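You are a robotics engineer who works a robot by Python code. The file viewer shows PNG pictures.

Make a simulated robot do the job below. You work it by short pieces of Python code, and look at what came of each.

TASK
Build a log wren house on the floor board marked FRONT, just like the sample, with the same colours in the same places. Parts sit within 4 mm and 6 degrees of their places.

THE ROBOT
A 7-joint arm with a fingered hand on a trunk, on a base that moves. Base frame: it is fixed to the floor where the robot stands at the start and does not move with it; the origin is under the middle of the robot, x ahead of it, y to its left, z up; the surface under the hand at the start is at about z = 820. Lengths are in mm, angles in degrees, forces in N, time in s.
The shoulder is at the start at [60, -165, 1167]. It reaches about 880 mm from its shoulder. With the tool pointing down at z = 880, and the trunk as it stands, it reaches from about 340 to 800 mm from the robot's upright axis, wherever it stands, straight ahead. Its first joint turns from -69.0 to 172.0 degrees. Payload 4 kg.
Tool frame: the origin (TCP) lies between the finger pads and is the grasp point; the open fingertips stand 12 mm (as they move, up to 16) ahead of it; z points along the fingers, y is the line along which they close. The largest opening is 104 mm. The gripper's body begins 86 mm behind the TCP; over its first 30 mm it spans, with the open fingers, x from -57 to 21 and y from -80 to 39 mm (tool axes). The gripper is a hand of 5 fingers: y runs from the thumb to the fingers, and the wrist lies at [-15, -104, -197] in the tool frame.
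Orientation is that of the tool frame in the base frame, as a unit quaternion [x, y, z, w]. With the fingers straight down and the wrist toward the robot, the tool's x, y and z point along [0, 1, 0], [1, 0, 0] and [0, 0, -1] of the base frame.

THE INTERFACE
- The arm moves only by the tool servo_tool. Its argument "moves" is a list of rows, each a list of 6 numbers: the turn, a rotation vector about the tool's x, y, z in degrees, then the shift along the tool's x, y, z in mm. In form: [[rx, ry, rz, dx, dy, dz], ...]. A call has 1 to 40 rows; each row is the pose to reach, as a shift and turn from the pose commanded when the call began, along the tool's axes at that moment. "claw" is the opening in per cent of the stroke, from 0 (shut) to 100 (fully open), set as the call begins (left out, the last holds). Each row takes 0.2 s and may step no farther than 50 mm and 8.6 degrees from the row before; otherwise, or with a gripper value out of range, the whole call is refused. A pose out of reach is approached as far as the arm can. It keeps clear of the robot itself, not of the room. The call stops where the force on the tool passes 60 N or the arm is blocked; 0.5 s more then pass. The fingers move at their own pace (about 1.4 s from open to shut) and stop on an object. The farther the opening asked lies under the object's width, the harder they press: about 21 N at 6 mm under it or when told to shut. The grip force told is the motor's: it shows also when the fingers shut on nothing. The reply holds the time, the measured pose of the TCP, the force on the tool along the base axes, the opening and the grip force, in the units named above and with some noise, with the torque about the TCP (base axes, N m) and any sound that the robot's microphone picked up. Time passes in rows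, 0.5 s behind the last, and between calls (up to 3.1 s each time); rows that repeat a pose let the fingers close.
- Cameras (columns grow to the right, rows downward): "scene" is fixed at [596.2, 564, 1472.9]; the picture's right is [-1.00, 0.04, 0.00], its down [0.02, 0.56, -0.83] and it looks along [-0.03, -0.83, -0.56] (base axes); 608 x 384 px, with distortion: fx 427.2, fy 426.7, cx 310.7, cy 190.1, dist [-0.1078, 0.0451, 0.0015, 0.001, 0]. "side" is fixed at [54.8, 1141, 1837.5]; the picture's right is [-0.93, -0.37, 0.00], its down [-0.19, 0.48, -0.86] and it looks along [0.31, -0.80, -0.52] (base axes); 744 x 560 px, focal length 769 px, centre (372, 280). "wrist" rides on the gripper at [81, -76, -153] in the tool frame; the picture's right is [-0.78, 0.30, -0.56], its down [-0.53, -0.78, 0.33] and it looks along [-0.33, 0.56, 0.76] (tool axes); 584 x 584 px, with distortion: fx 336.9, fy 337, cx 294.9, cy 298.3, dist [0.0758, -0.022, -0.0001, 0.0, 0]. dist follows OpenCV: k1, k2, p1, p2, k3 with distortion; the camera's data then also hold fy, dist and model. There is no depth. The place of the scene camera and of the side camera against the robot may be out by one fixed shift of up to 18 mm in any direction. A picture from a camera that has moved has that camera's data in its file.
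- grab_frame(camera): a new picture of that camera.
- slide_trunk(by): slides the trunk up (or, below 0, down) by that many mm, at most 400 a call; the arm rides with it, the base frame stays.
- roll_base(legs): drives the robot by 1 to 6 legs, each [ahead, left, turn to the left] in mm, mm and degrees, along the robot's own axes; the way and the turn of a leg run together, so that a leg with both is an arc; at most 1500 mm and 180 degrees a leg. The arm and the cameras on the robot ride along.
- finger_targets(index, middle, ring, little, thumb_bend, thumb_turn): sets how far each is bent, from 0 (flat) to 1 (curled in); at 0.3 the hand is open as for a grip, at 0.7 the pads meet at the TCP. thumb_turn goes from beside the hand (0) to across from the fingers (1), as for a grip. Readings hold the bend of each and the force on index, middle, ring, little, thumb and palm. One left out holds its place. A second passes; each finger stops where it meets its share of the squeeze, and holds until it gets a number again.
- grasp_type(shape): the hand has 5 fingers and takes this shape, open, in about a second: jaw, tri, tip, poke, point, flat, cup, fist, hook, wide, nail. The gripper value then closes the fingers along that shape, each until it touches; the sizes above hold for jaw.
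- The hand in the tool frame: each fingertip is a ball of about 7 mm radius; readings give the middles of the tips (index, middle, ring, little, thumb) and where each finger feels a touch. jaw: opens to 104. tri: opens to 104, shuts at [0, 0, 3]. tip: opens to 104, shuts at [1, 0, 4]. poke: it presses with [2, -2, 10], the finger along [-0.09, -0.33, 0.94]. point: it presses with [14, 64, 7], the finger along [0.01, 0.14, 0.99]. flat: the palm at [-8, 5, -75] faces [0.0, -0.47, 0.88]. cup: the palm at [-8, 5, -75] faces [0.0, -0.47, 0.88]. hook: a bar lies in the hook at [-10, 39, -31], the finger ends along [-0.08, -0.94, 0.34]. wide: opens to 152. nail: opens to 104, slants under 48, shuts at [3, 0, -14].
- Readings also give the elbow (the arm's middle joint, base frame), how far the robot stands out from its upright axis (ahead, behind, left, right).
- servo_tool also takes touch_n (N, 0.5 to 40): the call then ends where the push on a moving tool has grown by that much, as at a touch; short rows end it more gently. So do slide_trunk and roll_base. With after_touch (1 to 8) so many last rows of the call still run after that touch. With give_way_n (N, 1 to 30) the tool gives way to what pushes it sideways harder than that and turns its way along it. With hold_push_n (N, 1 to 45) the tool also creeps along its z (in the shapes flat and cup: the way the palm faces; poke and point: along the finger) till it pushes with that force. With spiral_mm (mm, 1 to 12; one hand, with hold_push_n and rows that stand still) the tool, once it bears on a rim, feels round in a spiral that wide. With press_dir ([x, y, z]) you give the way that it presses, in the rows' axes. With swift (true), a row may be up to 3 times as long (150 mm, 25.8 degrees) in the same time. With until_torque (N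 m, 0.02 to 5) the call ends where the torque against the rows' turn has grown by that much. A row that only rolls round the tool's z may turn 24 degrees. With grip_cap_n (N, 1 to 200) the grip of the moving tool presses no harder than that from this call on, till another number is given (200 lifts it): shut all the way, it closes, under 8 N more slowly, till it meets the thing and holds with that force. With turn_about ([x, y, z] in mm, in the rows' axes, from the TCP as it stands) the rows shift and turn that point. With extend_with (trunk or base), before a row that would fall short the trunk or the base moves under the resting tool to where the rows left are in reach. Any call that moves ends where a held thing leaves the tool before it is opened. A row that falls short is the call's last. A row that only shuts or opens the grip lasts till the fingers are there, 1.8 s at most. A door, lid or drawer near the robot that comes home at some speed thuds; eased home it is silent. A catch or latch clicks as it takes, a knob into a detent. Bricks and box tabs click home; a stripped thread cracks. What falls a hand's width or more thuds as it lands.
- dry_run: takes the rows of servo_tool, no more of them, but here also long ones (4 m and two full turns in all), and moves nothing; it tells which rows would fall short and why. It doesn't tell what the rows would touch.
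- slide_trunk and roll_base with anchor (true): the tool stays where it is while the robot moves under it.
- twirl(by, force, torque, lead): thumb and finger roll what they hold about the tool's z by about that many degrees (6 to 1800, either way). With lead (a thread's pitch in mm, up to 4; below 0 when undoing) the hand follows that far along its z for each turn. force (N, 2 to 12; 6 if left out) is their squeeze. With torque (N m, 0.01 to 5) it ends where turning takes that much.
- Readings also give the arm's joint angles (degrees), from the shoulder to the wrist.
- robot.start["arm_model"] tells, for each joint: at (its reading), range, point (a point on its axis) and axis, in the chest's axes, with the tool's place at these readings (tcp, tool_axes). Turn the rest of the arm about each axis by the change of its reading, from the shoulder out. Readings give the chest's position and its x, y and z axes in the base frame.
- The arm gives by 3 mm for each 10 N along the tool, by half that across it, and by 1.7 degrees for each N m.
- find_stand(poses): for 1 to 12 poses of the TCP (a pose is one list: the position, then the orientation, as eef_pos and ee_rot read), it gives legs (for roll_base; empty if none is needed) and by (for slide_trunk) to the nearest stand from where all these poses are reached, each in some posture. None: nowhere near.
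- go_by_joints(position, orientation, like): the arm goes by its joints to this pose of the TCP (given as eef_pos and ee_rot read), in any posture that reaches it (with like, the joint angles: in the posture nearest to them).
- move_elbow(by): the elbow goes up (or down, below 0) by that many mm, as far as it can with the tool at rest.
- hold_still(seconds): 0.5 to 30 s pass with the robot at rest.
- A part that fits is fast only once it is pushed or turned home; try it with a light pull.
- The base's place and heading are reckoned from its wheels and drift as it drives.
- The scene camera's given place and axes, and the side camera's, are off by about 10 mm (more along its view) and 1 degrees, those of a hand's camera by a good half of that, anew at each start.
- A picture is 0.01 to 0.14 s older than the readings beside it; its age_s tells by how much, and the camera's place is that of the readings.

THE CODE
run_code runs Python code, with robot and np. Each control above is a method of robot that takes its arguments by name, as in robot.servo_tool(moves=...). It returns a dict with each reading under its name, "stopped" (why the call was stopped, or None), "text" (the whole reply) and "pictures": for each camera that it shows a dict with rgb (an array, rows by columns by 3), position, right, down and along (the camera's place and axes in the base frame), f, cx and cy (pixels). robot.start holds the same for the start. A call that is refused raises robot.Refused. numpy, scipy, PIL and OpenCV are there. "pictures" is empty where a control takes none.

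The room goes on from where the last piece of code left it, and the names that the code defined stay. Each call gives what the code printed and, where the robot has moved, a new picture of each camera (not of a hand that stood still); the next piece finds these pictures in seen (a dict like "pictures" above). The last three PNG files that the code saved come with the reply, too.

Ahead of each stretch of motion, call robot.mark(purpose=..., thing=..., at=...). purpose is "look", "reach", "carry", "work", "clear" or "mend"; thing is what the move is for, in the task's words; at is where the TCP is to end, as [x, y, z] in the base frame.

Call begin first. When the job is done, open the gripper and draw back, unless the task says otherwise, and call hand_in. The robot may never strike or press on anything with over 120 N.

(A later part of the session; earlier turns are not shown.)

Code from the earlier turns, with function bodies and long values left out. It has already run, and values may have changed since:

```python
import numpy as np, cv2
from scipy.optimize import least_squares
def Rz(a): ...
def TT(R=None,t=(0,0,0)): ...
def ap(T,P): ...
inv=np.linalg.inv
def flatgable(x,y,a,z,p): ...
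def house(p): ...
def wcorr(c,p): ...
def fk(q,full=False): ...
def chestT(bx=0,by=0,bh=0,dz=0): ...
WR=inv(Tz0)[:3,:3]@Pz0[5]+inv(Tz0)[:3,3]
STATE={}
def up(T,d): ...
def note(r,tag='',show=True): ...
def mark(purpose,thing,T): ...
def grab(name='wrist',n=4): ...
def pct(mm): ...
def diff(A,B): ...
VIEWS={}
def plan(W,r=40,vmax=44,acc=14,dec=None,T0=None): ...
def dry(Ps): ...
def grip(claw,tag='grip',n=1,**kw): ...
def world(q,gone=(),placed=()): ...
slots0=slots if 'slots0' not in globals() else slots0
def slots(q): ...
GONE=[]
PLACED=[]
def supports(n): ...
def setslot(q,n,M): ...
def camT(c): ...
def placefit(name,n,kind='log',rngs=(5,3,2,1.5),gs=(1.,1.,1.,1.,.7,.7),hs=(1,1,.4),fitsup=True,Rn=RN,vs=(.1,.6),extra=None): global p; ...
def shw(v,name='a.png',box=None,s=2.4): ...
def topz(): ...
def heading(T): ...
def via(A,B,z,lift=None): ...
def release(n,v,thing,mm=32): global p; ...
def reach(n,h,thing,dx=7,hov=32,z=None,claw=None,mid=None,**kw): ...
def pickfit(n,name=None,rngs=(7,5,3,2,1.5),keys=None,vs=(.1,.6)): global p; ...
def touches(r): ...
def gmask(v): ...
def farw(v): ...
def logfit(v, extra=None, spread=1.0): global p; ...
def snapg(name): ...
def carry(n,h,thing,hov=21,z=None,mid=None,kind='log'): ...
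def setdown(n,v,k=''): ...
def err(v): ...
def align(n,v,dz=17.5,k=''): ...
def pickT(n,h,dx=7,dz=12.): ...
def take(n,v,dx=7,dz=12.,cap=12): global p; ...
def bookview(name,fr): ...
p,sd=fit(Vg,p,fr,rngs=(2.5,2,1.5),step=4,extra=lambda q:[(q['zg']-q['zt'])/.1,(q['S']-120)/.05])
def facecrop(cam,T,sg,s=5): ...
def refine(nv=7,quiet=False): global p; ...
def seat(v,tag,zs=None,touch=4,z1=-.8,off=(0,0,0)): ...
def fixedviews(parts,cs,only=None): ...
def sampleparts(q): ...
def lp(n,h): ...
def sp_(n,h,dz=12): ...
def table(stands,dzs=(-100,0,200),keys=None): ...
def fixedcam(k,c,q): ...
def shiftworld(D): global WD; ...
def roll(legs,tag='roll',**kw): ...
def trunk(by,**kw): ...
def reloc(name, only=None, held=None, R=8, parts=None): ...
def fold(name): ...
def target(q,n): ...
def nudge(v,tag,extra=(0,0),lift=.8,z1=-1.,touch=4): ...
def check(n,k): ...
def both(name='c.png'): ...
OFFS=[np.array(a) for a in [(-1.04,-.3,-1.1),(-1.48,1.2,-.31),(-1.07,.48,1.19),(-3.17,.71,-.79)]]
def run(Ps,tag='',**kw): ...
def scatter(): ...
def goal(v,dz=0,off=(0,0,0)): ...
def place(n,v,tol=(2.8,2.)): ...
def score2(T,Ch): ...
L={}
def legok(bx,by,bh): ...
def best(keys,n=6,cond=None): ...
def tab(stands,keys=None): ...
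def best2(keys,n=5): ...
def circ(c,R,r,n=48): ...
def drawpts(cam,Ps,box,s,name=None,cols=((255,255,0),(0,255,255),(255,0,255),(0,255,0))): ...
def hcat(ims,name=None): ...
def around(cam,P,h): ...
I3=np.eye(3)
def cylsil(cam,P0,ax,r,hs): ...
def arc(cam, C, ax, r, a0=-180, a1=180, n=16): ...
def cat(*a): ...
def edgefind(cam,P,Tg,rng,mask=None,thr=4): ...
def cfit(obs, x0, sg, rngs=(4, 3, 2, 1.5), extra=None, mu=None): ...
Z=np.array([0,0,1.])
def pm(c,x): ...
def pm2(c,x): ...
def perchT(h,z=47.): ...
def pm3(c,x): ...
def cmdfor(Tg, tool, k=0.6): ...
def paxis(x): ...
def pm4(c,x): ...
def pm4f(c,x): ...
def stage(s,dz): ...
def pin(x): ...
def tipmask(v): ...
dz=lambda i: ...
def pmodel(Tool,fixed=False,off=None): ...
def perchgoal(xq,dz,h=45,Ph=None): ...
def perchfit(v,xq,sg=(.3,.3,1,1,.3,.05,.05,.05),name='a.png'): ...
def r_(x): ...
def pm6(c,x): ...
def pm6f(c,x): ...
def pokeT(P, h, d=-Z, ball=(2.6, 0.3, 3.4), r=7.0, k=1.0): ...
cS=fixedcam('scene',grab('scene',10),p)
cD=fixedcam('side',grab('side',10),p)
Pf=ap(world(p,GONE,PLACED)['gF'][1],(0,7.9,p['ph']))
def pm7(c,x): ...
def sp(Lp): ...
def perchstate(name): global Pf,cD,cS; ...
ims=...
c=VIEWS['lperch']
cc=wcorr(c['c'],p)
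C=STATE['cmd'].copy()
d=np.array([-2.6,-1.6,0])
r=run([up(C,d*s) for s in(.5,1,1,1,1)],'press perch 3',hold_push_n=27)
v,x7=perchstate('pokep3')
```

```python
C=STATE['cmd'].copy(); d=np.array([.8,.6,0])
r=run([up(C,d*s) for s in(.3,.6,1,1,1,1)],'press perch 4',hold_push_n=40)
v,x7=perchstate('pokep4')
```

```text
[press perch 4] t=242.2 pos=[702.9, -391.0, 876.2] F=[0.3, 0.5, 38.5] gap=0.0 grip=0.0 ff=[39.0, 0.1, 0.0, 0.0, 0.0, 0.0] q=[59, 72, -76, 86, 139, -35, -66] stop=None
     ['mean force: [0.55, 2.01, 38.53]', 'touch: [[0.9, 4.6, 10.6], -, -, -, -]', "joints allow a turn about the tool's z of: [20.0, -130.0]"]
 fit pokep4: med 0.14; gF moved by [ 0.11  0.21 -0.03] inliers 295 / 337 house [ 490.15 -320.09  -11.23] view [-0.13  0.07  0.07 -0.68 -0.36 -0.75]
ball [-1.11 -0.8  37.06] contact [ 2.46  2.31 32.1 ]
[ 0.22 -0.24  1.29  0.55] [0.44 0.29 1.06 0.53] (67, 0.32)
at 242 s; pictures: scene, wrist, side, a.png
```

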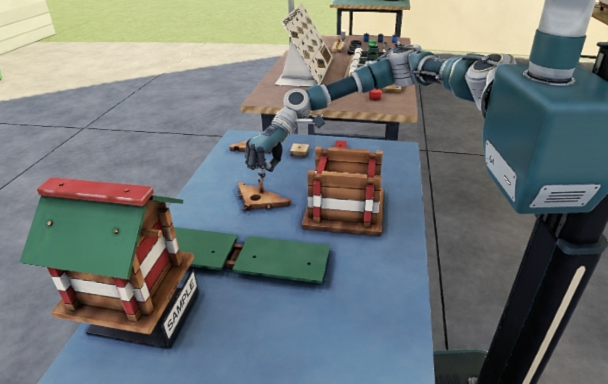

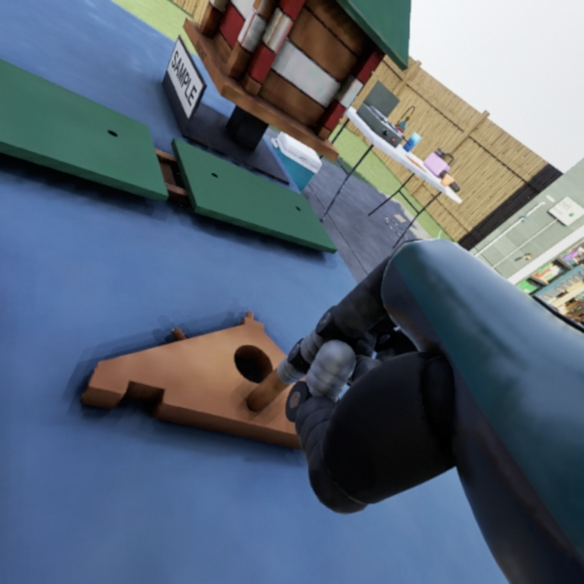

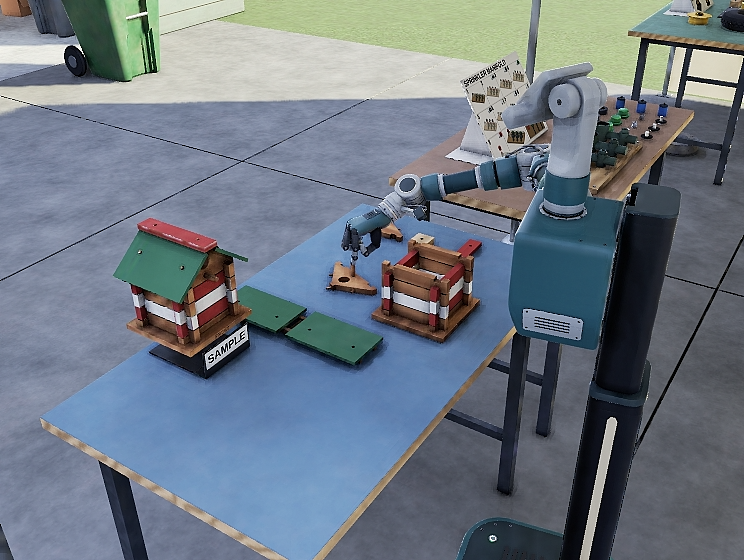

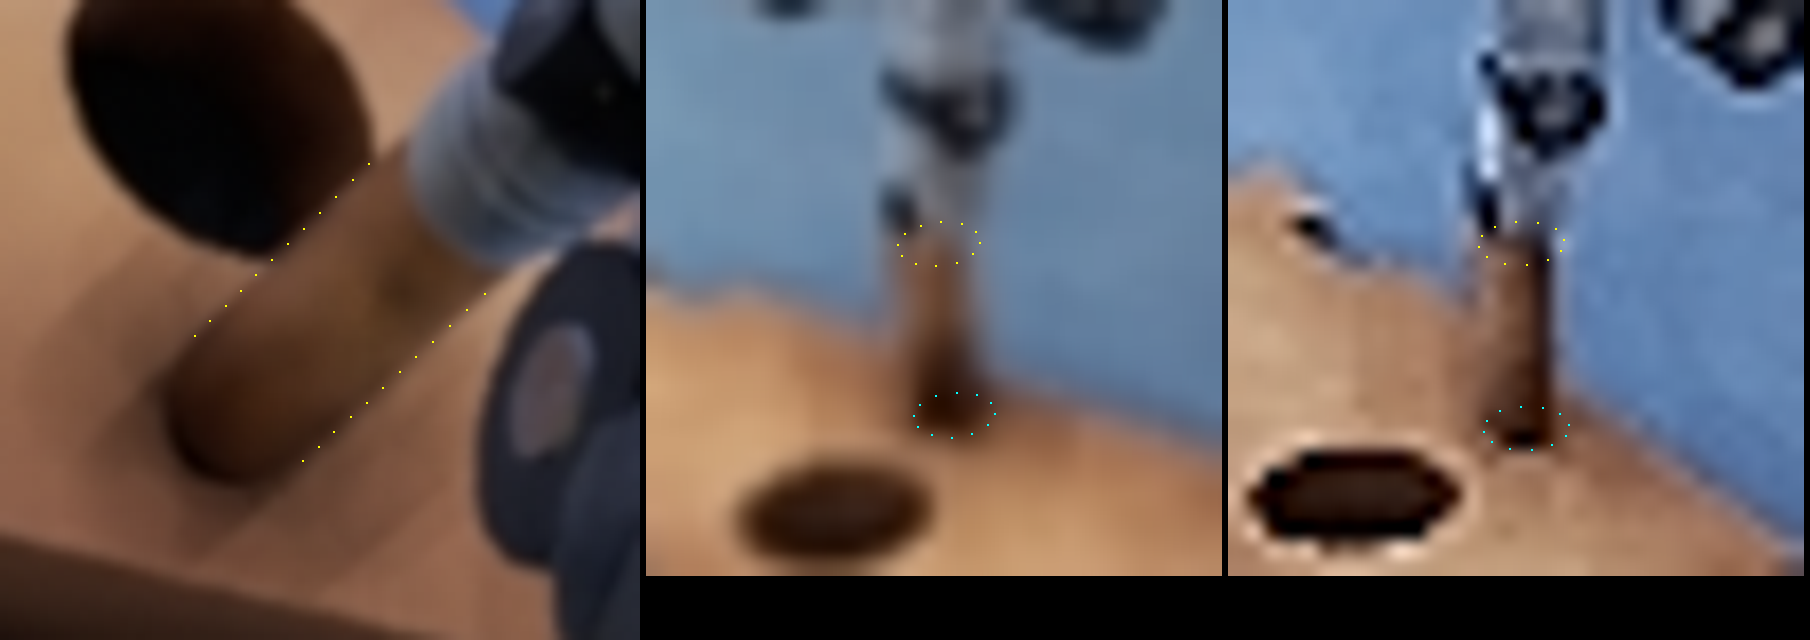

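```python
def nubT(G,th,sg=1,zz=76.5,yy=2.):
    z=-np.array([0,np.cos(np.radians(th)),np.sin(np.radians(th))]); y=np.array([sg,0,0.]); return G@TT(np.c_[np.cross(y,z),y,z],(0,yy,zz))@TT(None,(-.5,.7,-3.3))
W0=world(p,GONE,PLACED); GF0=W0['gF'][1]; GB0=W0['gB'][1]; Hs=house(p); GFs=Hs@slots0(p)['GF'][1]; GBs=Hs@slots0(p)['GB'][1]
for th in(15,25,35):
    for n,G0,G1 in(('gB',GB0,GBs),('gF',GF0,GFs)):
        L[f'{n}pick{th}']=[nubT(G0,th),up(nubT(G0,th),40)]; L[f'{n}put{th}']=[nubT(G1,th),up(nubT(G1,th),35),nubT(G1,th+15)]
DZ=(-60,0,80,160,235)
XY=[(bx,by,bh) for bx in range(0,321,40) for by in range(-360,121,40) for bh in(0,15) if legok(bx,by,bh)]
KK=[f'{n}{k}{th}' for n in('gB','gF') for k in('pick','put') for th in(15,25,35)]+['ro2pick','RRput']
S2={k:np.array([[min(score2(T,chestT(*s_,dz))[0] for T in L[k]) for dz in DZ] for s_ in XY]) for k in KK}
for th in(15,25,35):
    best2([f'gBpick{th}',f'gBput{th}'],3); best2([f'gFpick{th}',f'gFput{th}'],3); best2([f'gFpick{th}'],2)
best2(['gBpick35','gBput35','gFpick15','gFput15'],3); best2(['gBpick25','gBput25','gFpick25','gFput25'],3); best2(['gFpick25','gFput25','ro2pick','RRput'],3)
```

```text
['gBpick15', 'gBput15']
    (0, -360, 0) 34 [(-60, 41), (235, 34)]
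    (0, -320, 0) 32 [(-60, 33), (235, 32)]
    (0, -360, 15) 27 [(-60, 52), (235, 27)]
['gFpick15', 'gFput15']
    (320, 80, 0) 19 [(160, 24), (160, 19)]
    (280, 80, 0) 18 [(80, 18), (160, 23)]
    (240, 0, 0) 18 [(80, 18), (235, 19)]
['gFpick15']
    (240, -200, 15) 30 [(160, 30)]
    (240, -160, 15) 30 [(160, 30)]
['gBpick25', 'gBput25']
    (0, -360, 0) 32 [(-60, 37), (235, 32)]
    (0, -320, 0) 27 [(-60, 27), (235, 30)]
    (0, -360, 15) 24 [(-60, 48), (235, 24)]
['gFpick25', 'gFput25']
    (320, 80, 0) 20 [(160, 20), (160, 22)]
    (280, 40, 0) 15 [(80, 15), (235, 22)]
    (240, 40, 15) 15 [(80, 15), (160, 16)]
['gFpick25']
    (320, 80, 15) 24 [(160, 24)]
    (240, -200, 15) 24 [(160, 24)]
['gBpick35', 'gBput35']
    (0, -360, 0) 31 [(-60, 31), (235, 31)]
    (0, -360, 15) 23 [(-60, 43), (235, 23)]
    (40, -320, 0) 22 [(-60, 38), (235, 22)]
['gFpick35', 'gFput35']
    (280, 40, 15) 16 [(160, 19), (160, 16)]
    (320, 80, 0) 15 [(160, 15), (235, 27)]
    (280, 80, 15) 12 [(80, 12), (160, 17)]
['gFpick35']
    (320, 80, 15) 21 [(160, 21)]
    (280, 0, 15) 19 [(160, 19)]
['gBpick35', 'gBput35', 'gFpick15', 'gFput15']
    (280, -80, 0) 5 [(-60, 23), (235, 5), (160, 26), (235, 13)]
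    (160, -160, 0) 4 [(-60, 27), (235, 6), (-60, 4), (235, 5)]
    (120, -200, 15) 4 [(-60, 35), (235, 5), (-60, 5), (235, 4)]
['gBpick25', 'gBput25', 'gFpick25', 'gFput25']
    (240, -120, 15) 6 [(-60, 29), (235, 7), (160, 23), (235, 6)]
    (200, -80, 0) 6 [(-60, 12), (235, 11), (0, 6), (235, 6)]
    (280, -40, 0) 1 [(-60, 15), (235, 13), (160, 20), (160, 1)]
['gFpick25', 'gFput25', 'ro2pick', 'RRput']
    (240, 0, 0) 12 [(80, 12), (235, 15), (80, 54), (80, 14)]
    (240, 40, 0) 10 [(80, 10), (235, 21), (80, 50), (80, 11)]
    (240, 0, 15) 10 [(160, 16), (160, 10), (80, 54), (160, 12)]
at 242 s; pictures: none, as the robot has not moved
```

```python
th=30
L['gBpick30']=[nubT(GB0,th),up(nubT(GB0,th),40)]; L['gBput30']=[nubT(GBs,th),up(nubT(GBs,th),35),nubT(GBs,th+15),nubT(GBs,th+45)]
for dz in(0,80):
    print('dz',dz)
    for by in range(-380,-541,-40):
        print(by,[ (bx,int(min(score2(T,chestT(bx,by,0,dz))[0] for T in L['gBpick30'])),int(min(score2(T,chestT(bx,by,0,dz))[0] for T in L['gBput30']))) for bx in(-60,-30,0,30)])
for T in (L['gBpick30'][0],L['gBput30'][0]):
    s,q=score2(T,chestT(0,-460,0,0)); print(round(s),q.round(),ap(chestT(0,-460,0,0),fk(q,True)[1][3]).round(),'wrist',ap(T,WR).round(),'cam',ap(inv(Hs),ap(T,(81,-76,-153))).round())
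```

```text
dz 0
-380 [(-60, -24, 29), (-30, 12, 23), (0, 32, 18), (30, 44, 12)]
-420 [(-60, -10, 33), (-30, 25, 27), (0, 39, 22), (30, 50, 16)]
-460 [(-60, 12, 37), (-30, 32, 31), (0, 45, 26), (30, 55, 21)]
-500 [(-60, 21, 33), (-30, 37, 35), (0, 49, 32), (30, 59, 27)]
-540 [(-60, 26, 26), (-30, 41, 29), (0, 52, 28), (30, 62, 28)]
dz 80
-380 [(-60, -48, 31), (-30, -23, 25), (0, 12, 19), (30, 31, 14)]
-420 [(-60, -35, 34), (-30, -9, 29), (0, 25, 23), (30, 39, 18)]
-460 [(-60, -23, 39), (-30, 14, 33), (0, 32, 28), (30, 44, 23)]
-500 [(-60, -14, 33), (-30, 22, 35), (0, 37, 33), (30, 48, 28)]
-540 [(-60, -7, 27), (-30, 27, 29), (0, 41, 29), (30, 51, 28)]
45 [  78.   45. -100.   57.  109.  -24.   22.] [ 307. -851. 1110.] wrist [ 604. -804.  997.] cam [ 235. -347.  173.]
27 [ 111.   13. -117.  117.   23.  -59.   38.] [ 375. -686. 1281.] wrist [ 364. -401. 1137.] cam [-118.  -75.  198.]
at 242 s; pictures: none, as the robot has not moved
```

```python
STATE['cmd']=up(STATE['T'],-12); C=STATE['cmd'].copy()
X1=np.array([0,-450.]); b=np.array(STATE['r']['robot x, y, heading']); dB=np.r_[X1-b[:2],0]
Tg=nubT(GB0,30); Th=up(Tg,62); Tpre=up(Th,-dB)
Ps=plan([up(C,58),Tpre],r=25,acc=11); d=dry(Ps); print(len(Ps),d[:40],[P[:3,3].round().tolist() for P in Ps])
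if d.startswith('every row'):
    mark('clear','perch',up(C,58)); run(Ps,'off perch'); STATE['cmd']=STATE['T'].copy(); OFFS.clear(); print(diff(STATE['T'],Tpre))
    cS=fixedcam('scene',grab('scene',12),p); cD=fixedcam('side',grab('side',12),p); PV1=(cS,cD,Pf.copy())
    hcat([drawpts(k,[circ(Pf+[0,0,32],I3,4.6,12),circ(Pf,I3,6,12)],around(k,Pf+[0,0,16],16),20) for k in(cS,cD)],'a.png')
```

```text
13 every row is in reach
fingertips at the  [[703.0, -391.0, 870.0], [703.0, -391.0, 887.0], [705.0, -391.0, 913.0], [723.0, -388.0, 919.0], [743.0, -384.0, 916.0], [764.0, -381.0, 912.0], [784.0, -377.0, 909.0], [804.0, -374.0, 906.0], [824.0, -371.0, 903.0], [843.0, -367.0, 900.0], [856.0, -365.0, 898.0], [864.0, -364.0, 896.0], [867.0, -363.0, 896.0]]
[off perch] t=245.8 pos=[864.5, -363.8, 876.5] F=[0.2, -0.8, 0.6] gap=0.0 grip=0.1 ff=[0.1, 0.0, 0.1, 0.0, 0.1, 0.0] q=[84, 47, -103, 61, 106, -30, 28] stop=None
     ["joints allow a turn about the tool's z of: [80.0, -50.0]"]
     meas-cmd [ -2.41  -0.47 -19.34] [-1.37  1.81  0.23]
(array([ -2.41,  -0.47, -19.34]), array([-1.37,  1.81,  0.23]))
at 246 s; pictures: scene, wrist, side, a.png
```

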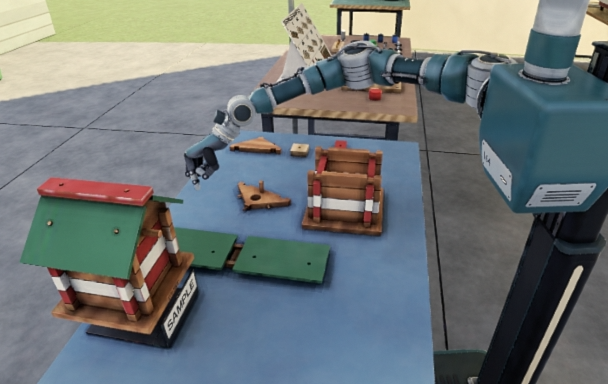

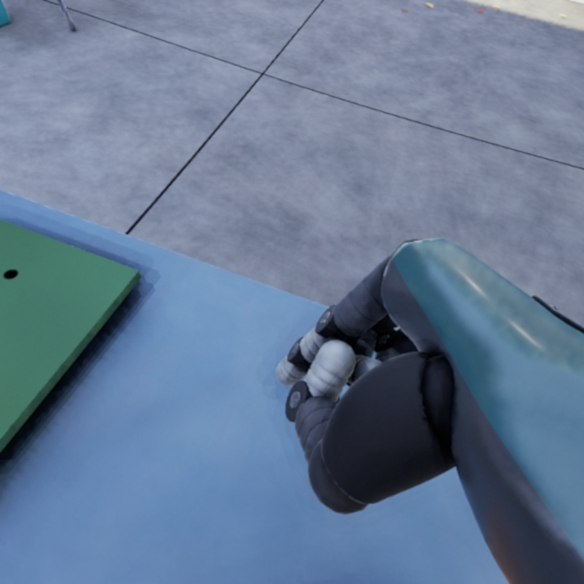

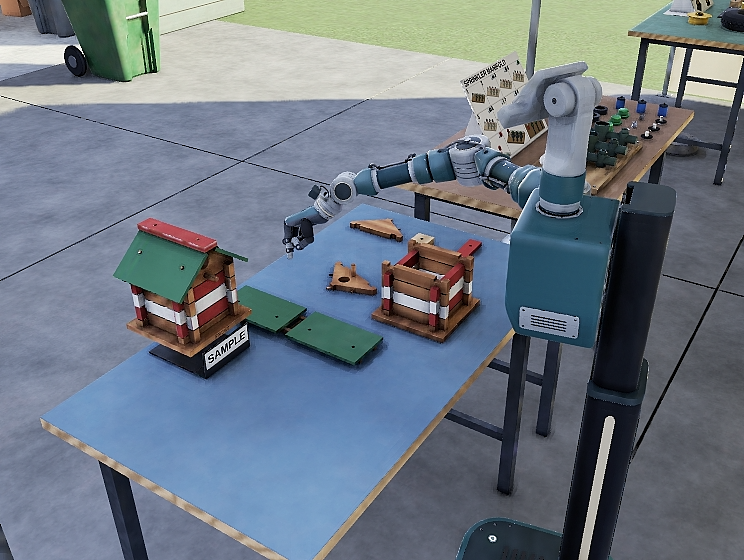

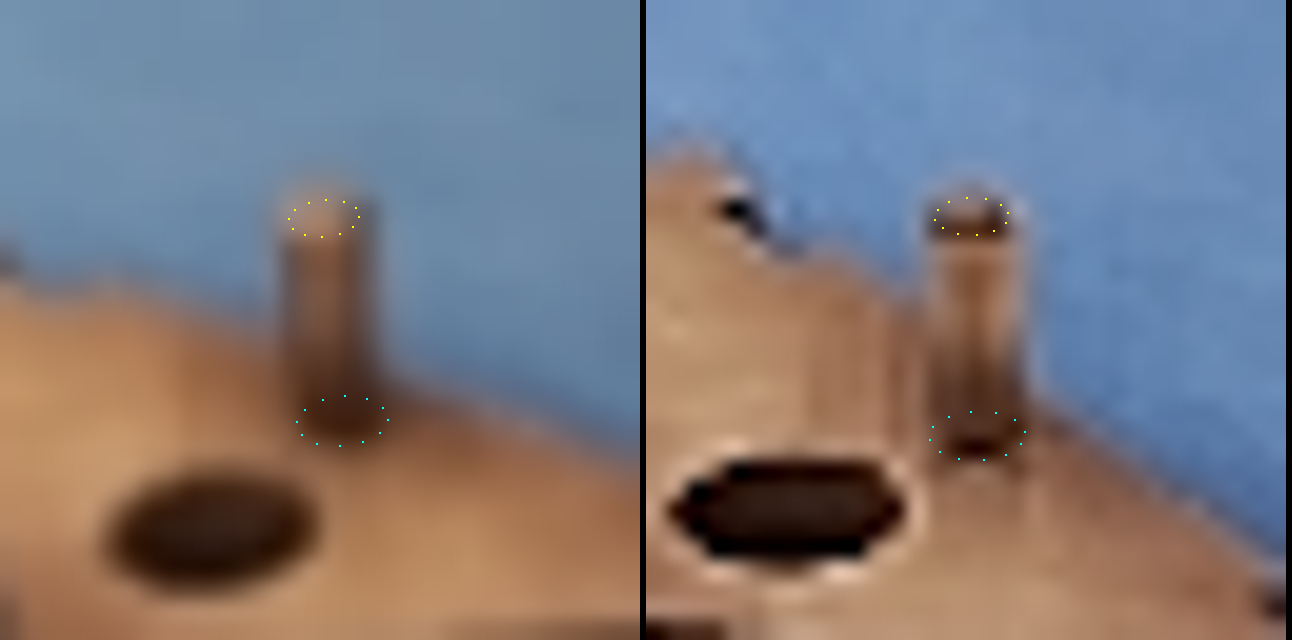

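```python
mark('reach','back gable',Tg)
b=np.array(STATE['r']['robot x, y, heading']); dB=X1-b[:2]
r=roll([[float(dB[0]),float(dB[1]),0.]])
r=note(robot.grasp_type(shape='tip'),'tip')
v=pickfit('gB','hgB',rngs=(8,5,3,2,1.5),vs=(.05,.4)); shw(v,'a.png',None,2)
```

```text
[roll] t=249.1 pos=[724.5, -718.9, 877.5] F=[0.4, 0.4, -0.3] gap=0.0 grip=0.1 ff=[0.1, 0.0, 0.0, 0.1, 0.1, 0.0] q=[84, 47, -103, 61, 106, -30, 28] stop=None
    base [-2.8, -453.6, -0.3] chest [-0.1, -457.9, 1169.6]
[tip] t=250.0 pos=[724.5, -718.9, 877.5] F=[-0.3, -1.1, -1.0] gap=96.3 grip=0.1 ff=[0.0, 0.1, 0.0, 0.0, 0.0, 0.0] q=[84, 47, -103, 61, 106, -30, 28] stop=None
 fit hgB: med 0.12; gB moved by [ 5.15 -5.2  -0.16] inliers 189 / 234 house [ 490.15 -320.09  -11.23] view [ 0.01  0.02  0.01 -0.43  0.15  0.31]
(name)
at 250 s; pictures: scene, wrist, side, a.png
```

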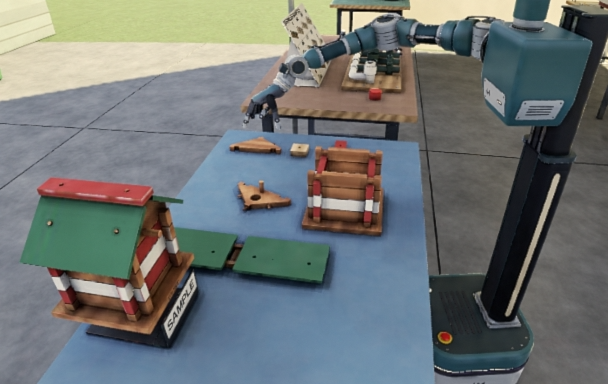

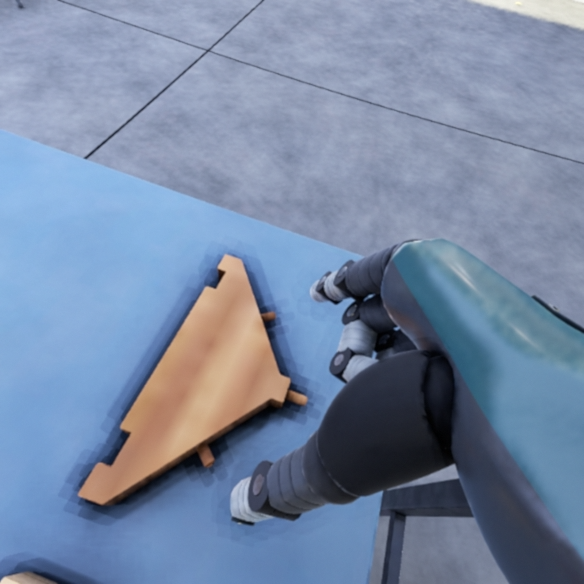

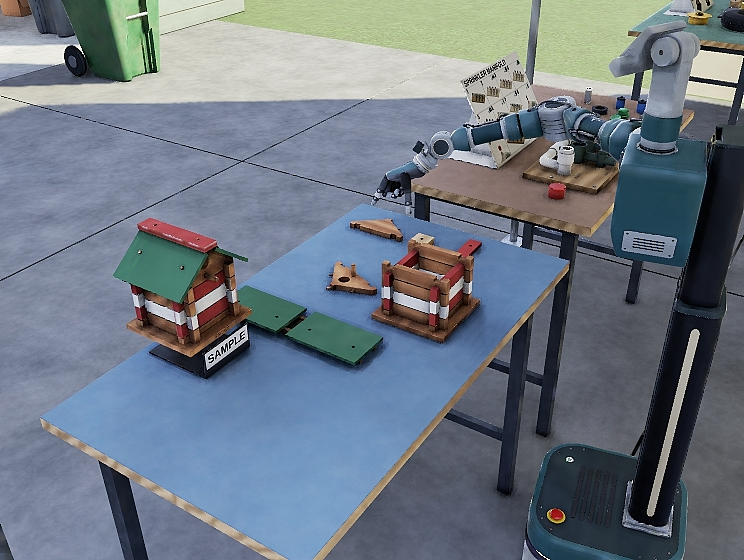

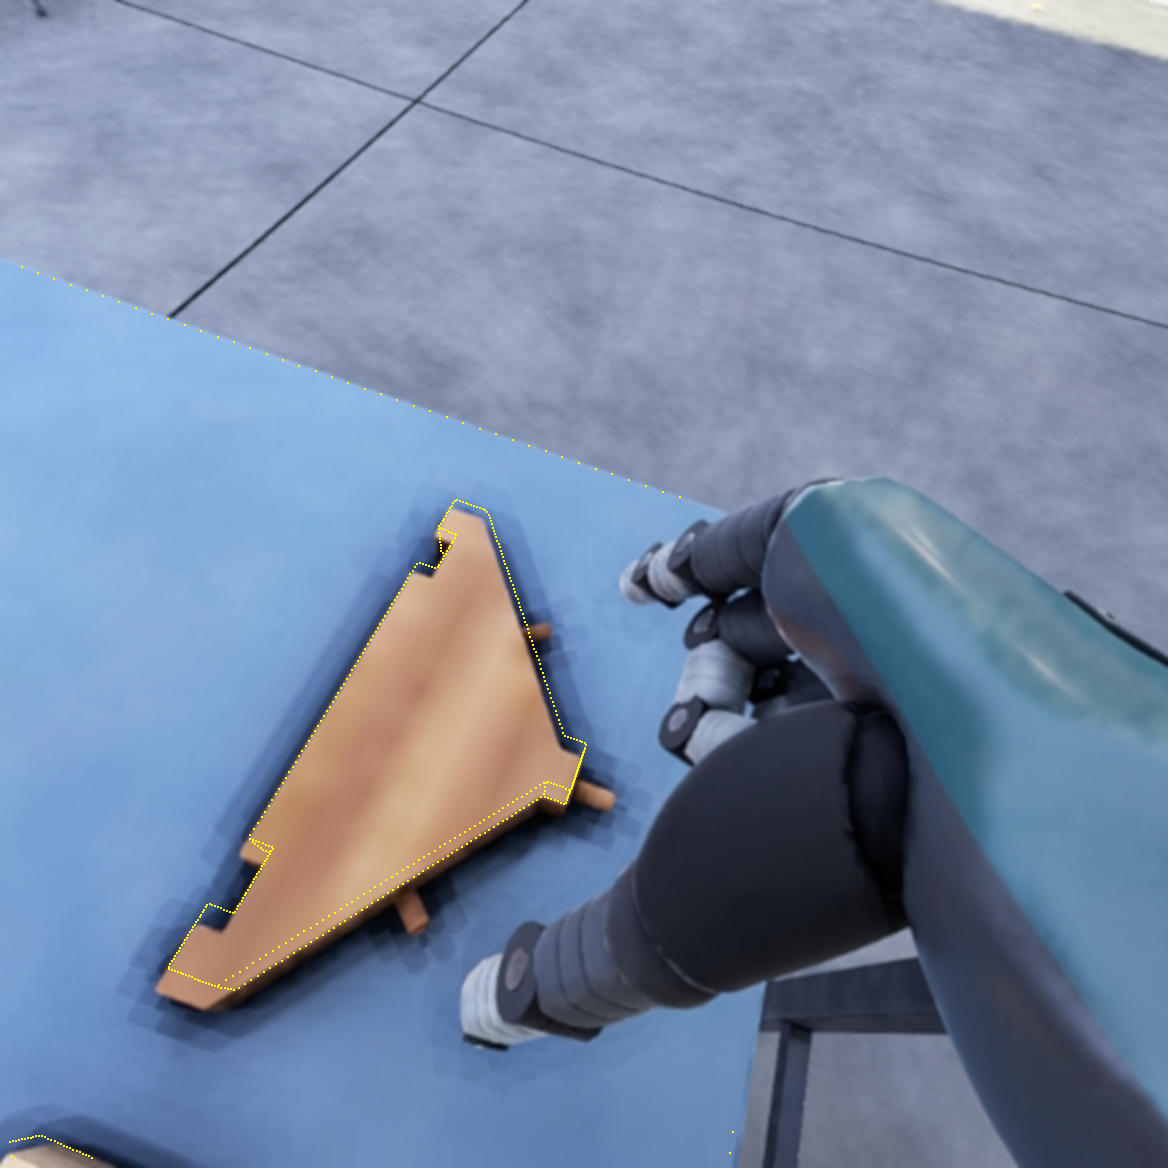

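```python
old=np.array([GB0[0,3],GB0[1,3],np.degrees(np.arctan2(GB0[1,2],GB0[0,2]))]); print(old)
c=wcorr(v['c'],p)
A=np.array([c.hit(u,837.2) for u in[(78,494),(226,254),(240,259),(290,378)]]); Bm=np.array([(-84,7.9,0),(84,7.9,0),(84,7.9,13),(8,7.9,80.3)])
S=least_squares(lambda x:(ap(flatgable(x[0],x[1],x[2],p['zg'],p),Bm)-A)[:,:2].ravel(),old); print(S.x,S.fun); p['gBx'],p['gBy'],p['gBa']=S.x
v=pickfit('gB','hgB2',rngs=(4,3,2,1.5),vs=(.05,.4)); shw(v,'a.png',(0,200,400,584),3)
new=np.array([p['gB'+k] for k in 'xya']); print('gB shift',new-old)
```

```text
[ 743.94 -637.87 -101.46]
[ 744.73 -642.64 -101.66] [-0.41  0.4   0.33  0.76  0.18 -0.56 -0.09 -0.6 ]
 fit hgB2: med 0.16; gB moved by [-0.52  0.21  0.01] inliers 334 / 349 house [ 490.15 -320.09  -11.23] view [ 0.    0.04  0.01 -0.46  0.12 -0.18]
gB shift [ 0.28 -4.56 -0.19]
at 250 s; pictures: a.png
```

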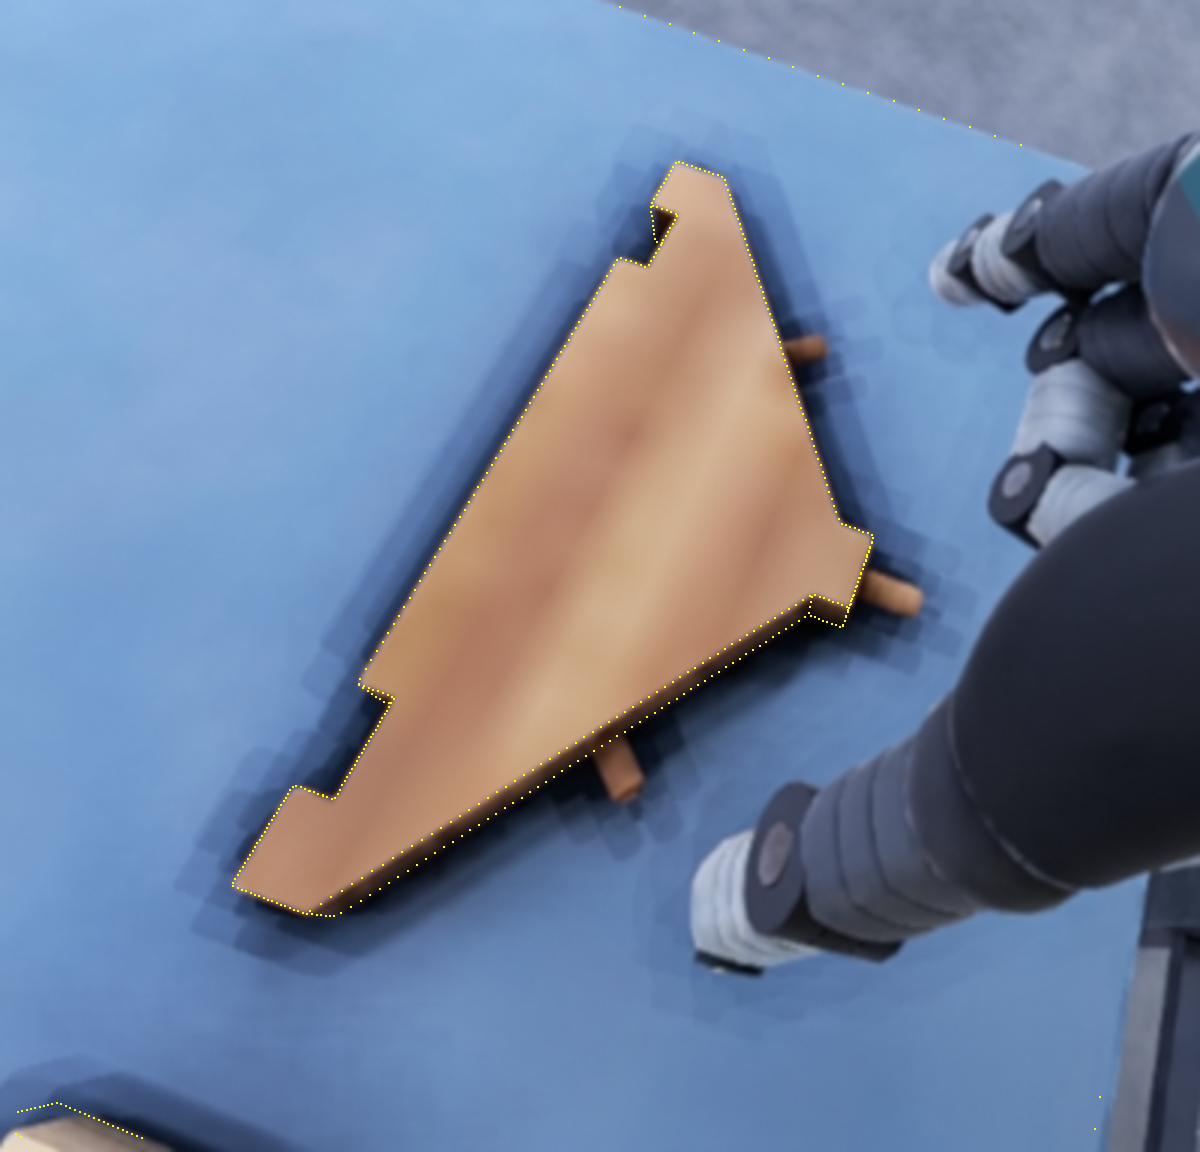

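```python
D=TT(Rz(new[2]),(new[0],new[1],0))@inv(TT(Rz(old[2]),(old[0],old[1],0)))
p['gBx'],p['gBy'],p['gBa']=old; shiftworld(D); GB0=world(p,GONE,PLACED)['gB'][1]; print([round(p['gB'+k],2) for k in 'xya'],p['hx'],p['hy'],p['ha'])
def pegs(G,x):   # x: slope peg |y|, length, radius, apex length, apex radius -> list of (base, dir, len, r)
    a=np.radians(p['ga']); o=[]
    for s in(-1,1): o.append((ap(G,(s*x[0],0,p['ge']+(p['gL']/2-x[0])*np.tan(a))),G[:3,:3]@np.array([s*np.sin(a),0,np.cos(a)]),x[1],x[2]))
    o.append((ap(G,(0,0,p['gh'])),G[:3,2],x[3],x[4])); return o
def pegm(G):
    def f(c,x):
        o=[]
        for b,d,l,r in pegs(G,x):
            o.append(cylsil(c,b,d,r,np.linspace(l*.45,l-1.2,5))); 
            sg=(c.t-b)@d; o.append(arc(c,b+d*(l-.2),d,r-.5,*((120,240) if sg>0 else (-60,60)),5))
        return cat(*o)
    return f
xg,sd,q=cfit([(v['cam'],None,pegm(GB0),1)],[45.4,10,3,13,3],[1,2,.5,2,.5],rngs=(3,2,1.5)); print('pegs',xg,sd,q,p['rs'])
drawpts(v['cam'],[pegm(GB0)(v['cam'],xg)[0]],(180,290,330,480),5,'b.png')
Tg=nubT(GB0,30); G=cmdfor(up(Tg,7),v['tool'],.5)
Ps=plan([up(G,14),G],r=8,acc=5,vmax=12); print(len(Ps),dry(Ps)[:30])
run(Ps,'down gB',claw=pct(30))
v=pickfit('gB','dgB',vs=(.05,.5)); shw(v,'a.png',(100,220,420,520),3.6); tp=np.array(STATE['r']['fingertips'])
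print('tips in gable frame',ap(inv(v['parts']['gB'][1])@v['tool'],tp[[0,4]]),tp[[0,4]].tolist())
```

```text
[np.float64(744.22), np.float64(-642.43), np.float64(-101.65)] 491.4847019796742 -323.8049835442091 -11.415952926908476
pegs [44.43 10.96  3.08 14.34  2.91] [0.12 0.28 0.15 0.31 0.22] (43, 0.23) 44.38670796303955
6 every row is in reach
fingerti
[down gB] t=252.3 pos=[728.5, -719.6, 839.8] F=[0.8, 0.2, -0.7] gap=29.1 grip=0.1 ff=[0.0, 0.1, 0.1, 0.0, 0.0, 0.0] q=[78, 45, -99, 57, 109, -26, 22] stop=None
     ["joints allow a turn about the tool's z of: [80.0, 0.0]"]
     meas-cmd [-1.89 -2.01 -1.99] [0.06 0.16 0.26]
 fit dgB: med 0.14; gB moved by [0.96 1.33 0.11] inliers 359 / 385 house [ 491.48 -323.8   -11.42] view [-0.    0.   -0.   -0.01 -0.02  0.43]
tips in gable frame [[ 22.38   8.33  76.18]
 [-22.82   9.79  77.96]] [[0.1, 21.8, 4.6], [-0.7, -23.4, 2.5]]
at 252 s; pictures: scene, wrist, side, b.png, a.png
```

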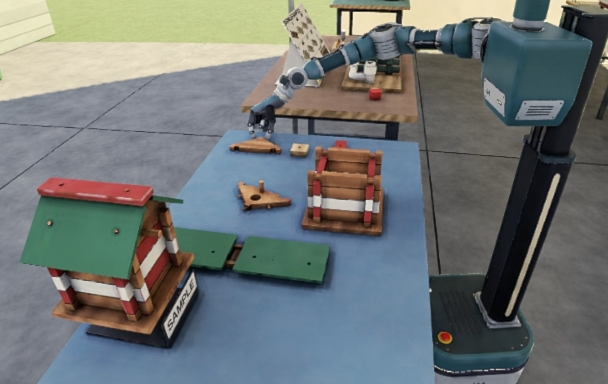

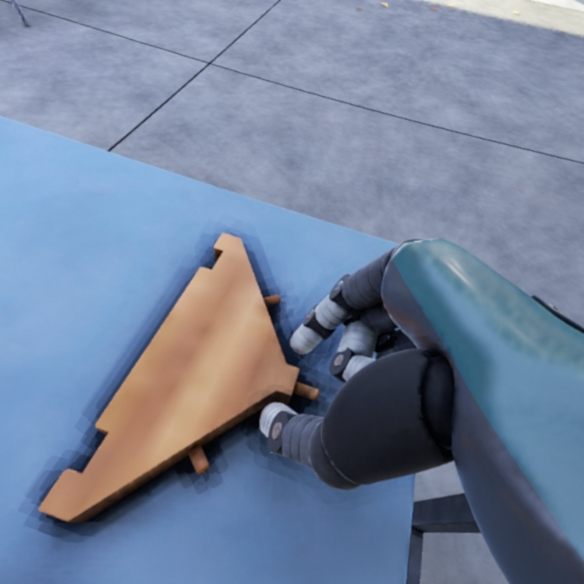

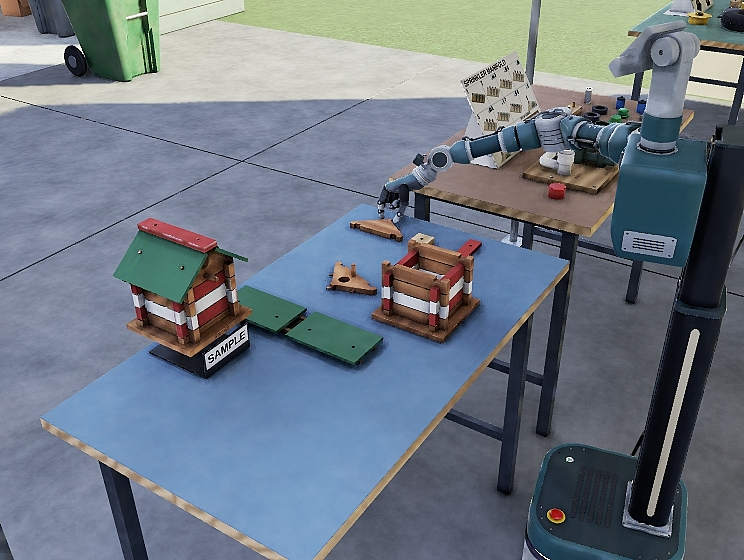

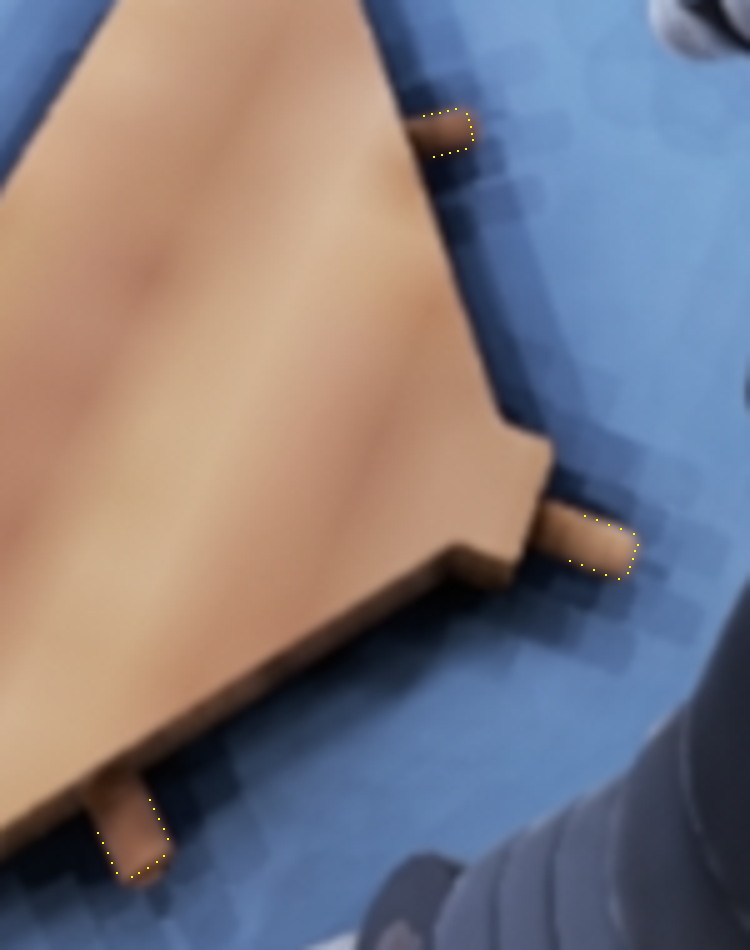

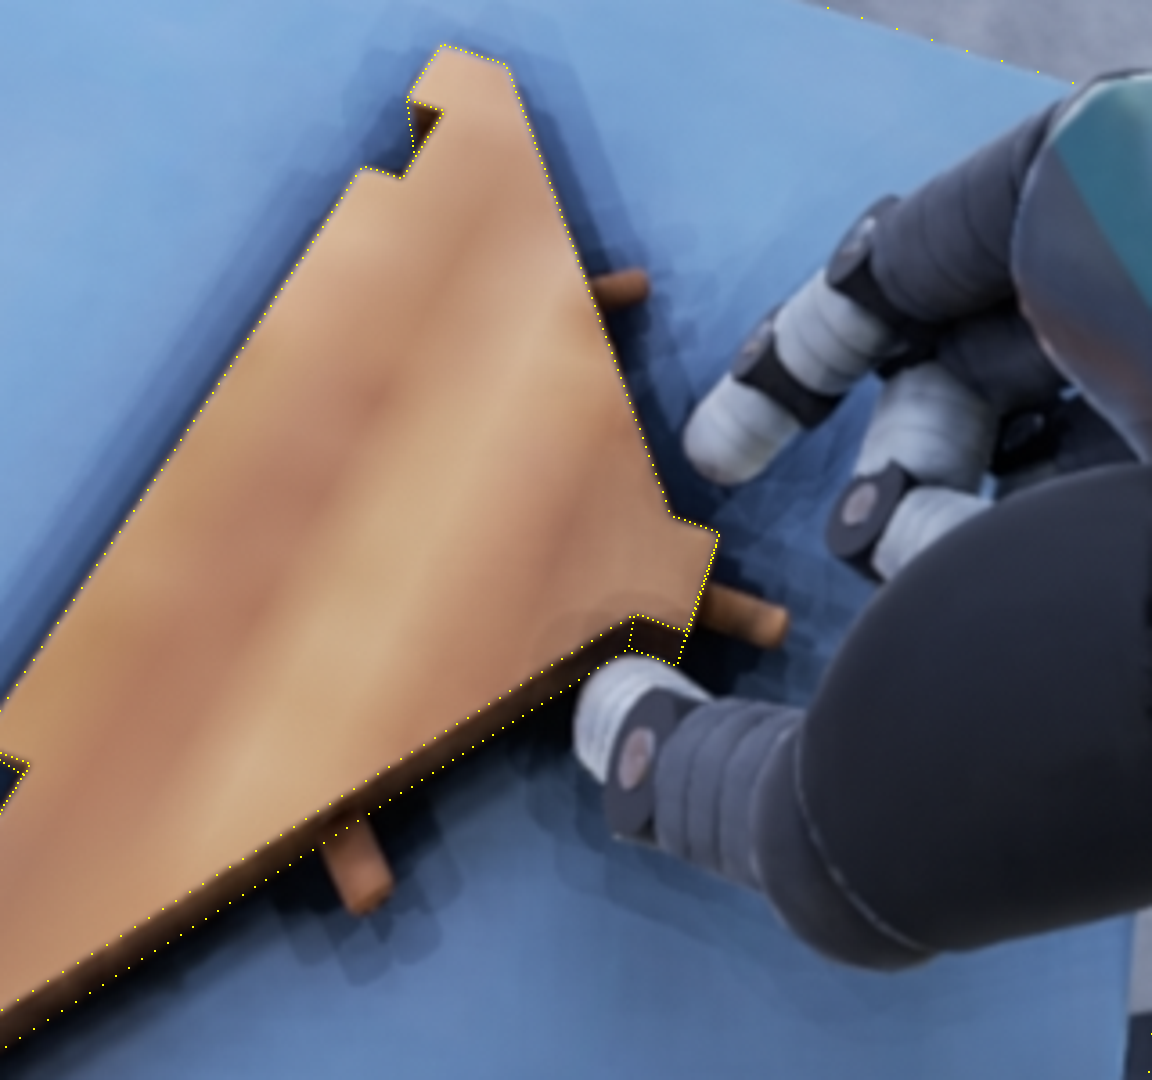

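```python
GB0=world(p,GONE,PLACED)['gB'][1]
G=cmdfor(nubT(GB0,30,zz=76.6),v['tool'],.8)
run([up(G,3),G],'down gB2')
r=grip(0,n=2,grip_cap_n=15)
v=pickfit('gB','ggB',vs=(.05,.5)); shw(v,'a.png',(100,220,420,520),3.6); tp=np.array(r['fingertips']); Gi=inv(v['parts']['gB'][1])@v['tool']
print('tips in gable frame',ap(Gi,tp[[0,4]]),'touch',[ap(Gi,t) for t in touches(r) if t is not None])
```

```text
[down gB2] t=253.2 pos=[731.0, -718.7, 833.0] F=[0.4, 0.1, 0.2] gap=29.1 grip=0.0 ff=[0.0, 0.1, 0.0, 0.1, 0.0, 0.1] q=[77, 44, -98, 56, 109, -25, 21] stop=None
     ["joints allow a turn about the tool's z of: [80.0, 0.0]"]
     meas-cmd [ 0.88 -0.55 -0.72] [0.05 0.22 0.31]
[grip] t=255.0 pos=[730.7, -718.9, 832.7] F=[-0.3, -0.6, 1.4] gap=10.5 grip=7.2 ff=[6.8, 0.1, 0.0, 0.0, 7.0, 0.0] q=[77, 44, -98, 56, 109, -25, 21] stop=None
     ['mean force: [0.04, -0.1, 0.47]', 'touch: [[1.7, 8.3, 3.7], -, -, -, [0.6, -8.1, 3.5]]', "joints allow a turn about the tool's z of: [80.0, 0.0]"]
     meas-cmd [ 0.58 -0.75 -1.02] [0.05 0.22 0.31]
 fit ggB: med 0.12; gB moved by [-0.03  0.78  0.86] inliers 331 / 348 house [ 491.48 -323.8   -11.42] view [ 0.   -0.01 -0.    0.   -0.01  0.86]
tips in gable frame [[ 12.33   0.61  76.1 ]
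 [-13.38   0.79  76.86]] touch [array([ 7.54,  1.46, 75.37]), array([-8.87,  1.1 , 76.18])]
at 255 s; pictures: scene, wrist, side, a.png
```

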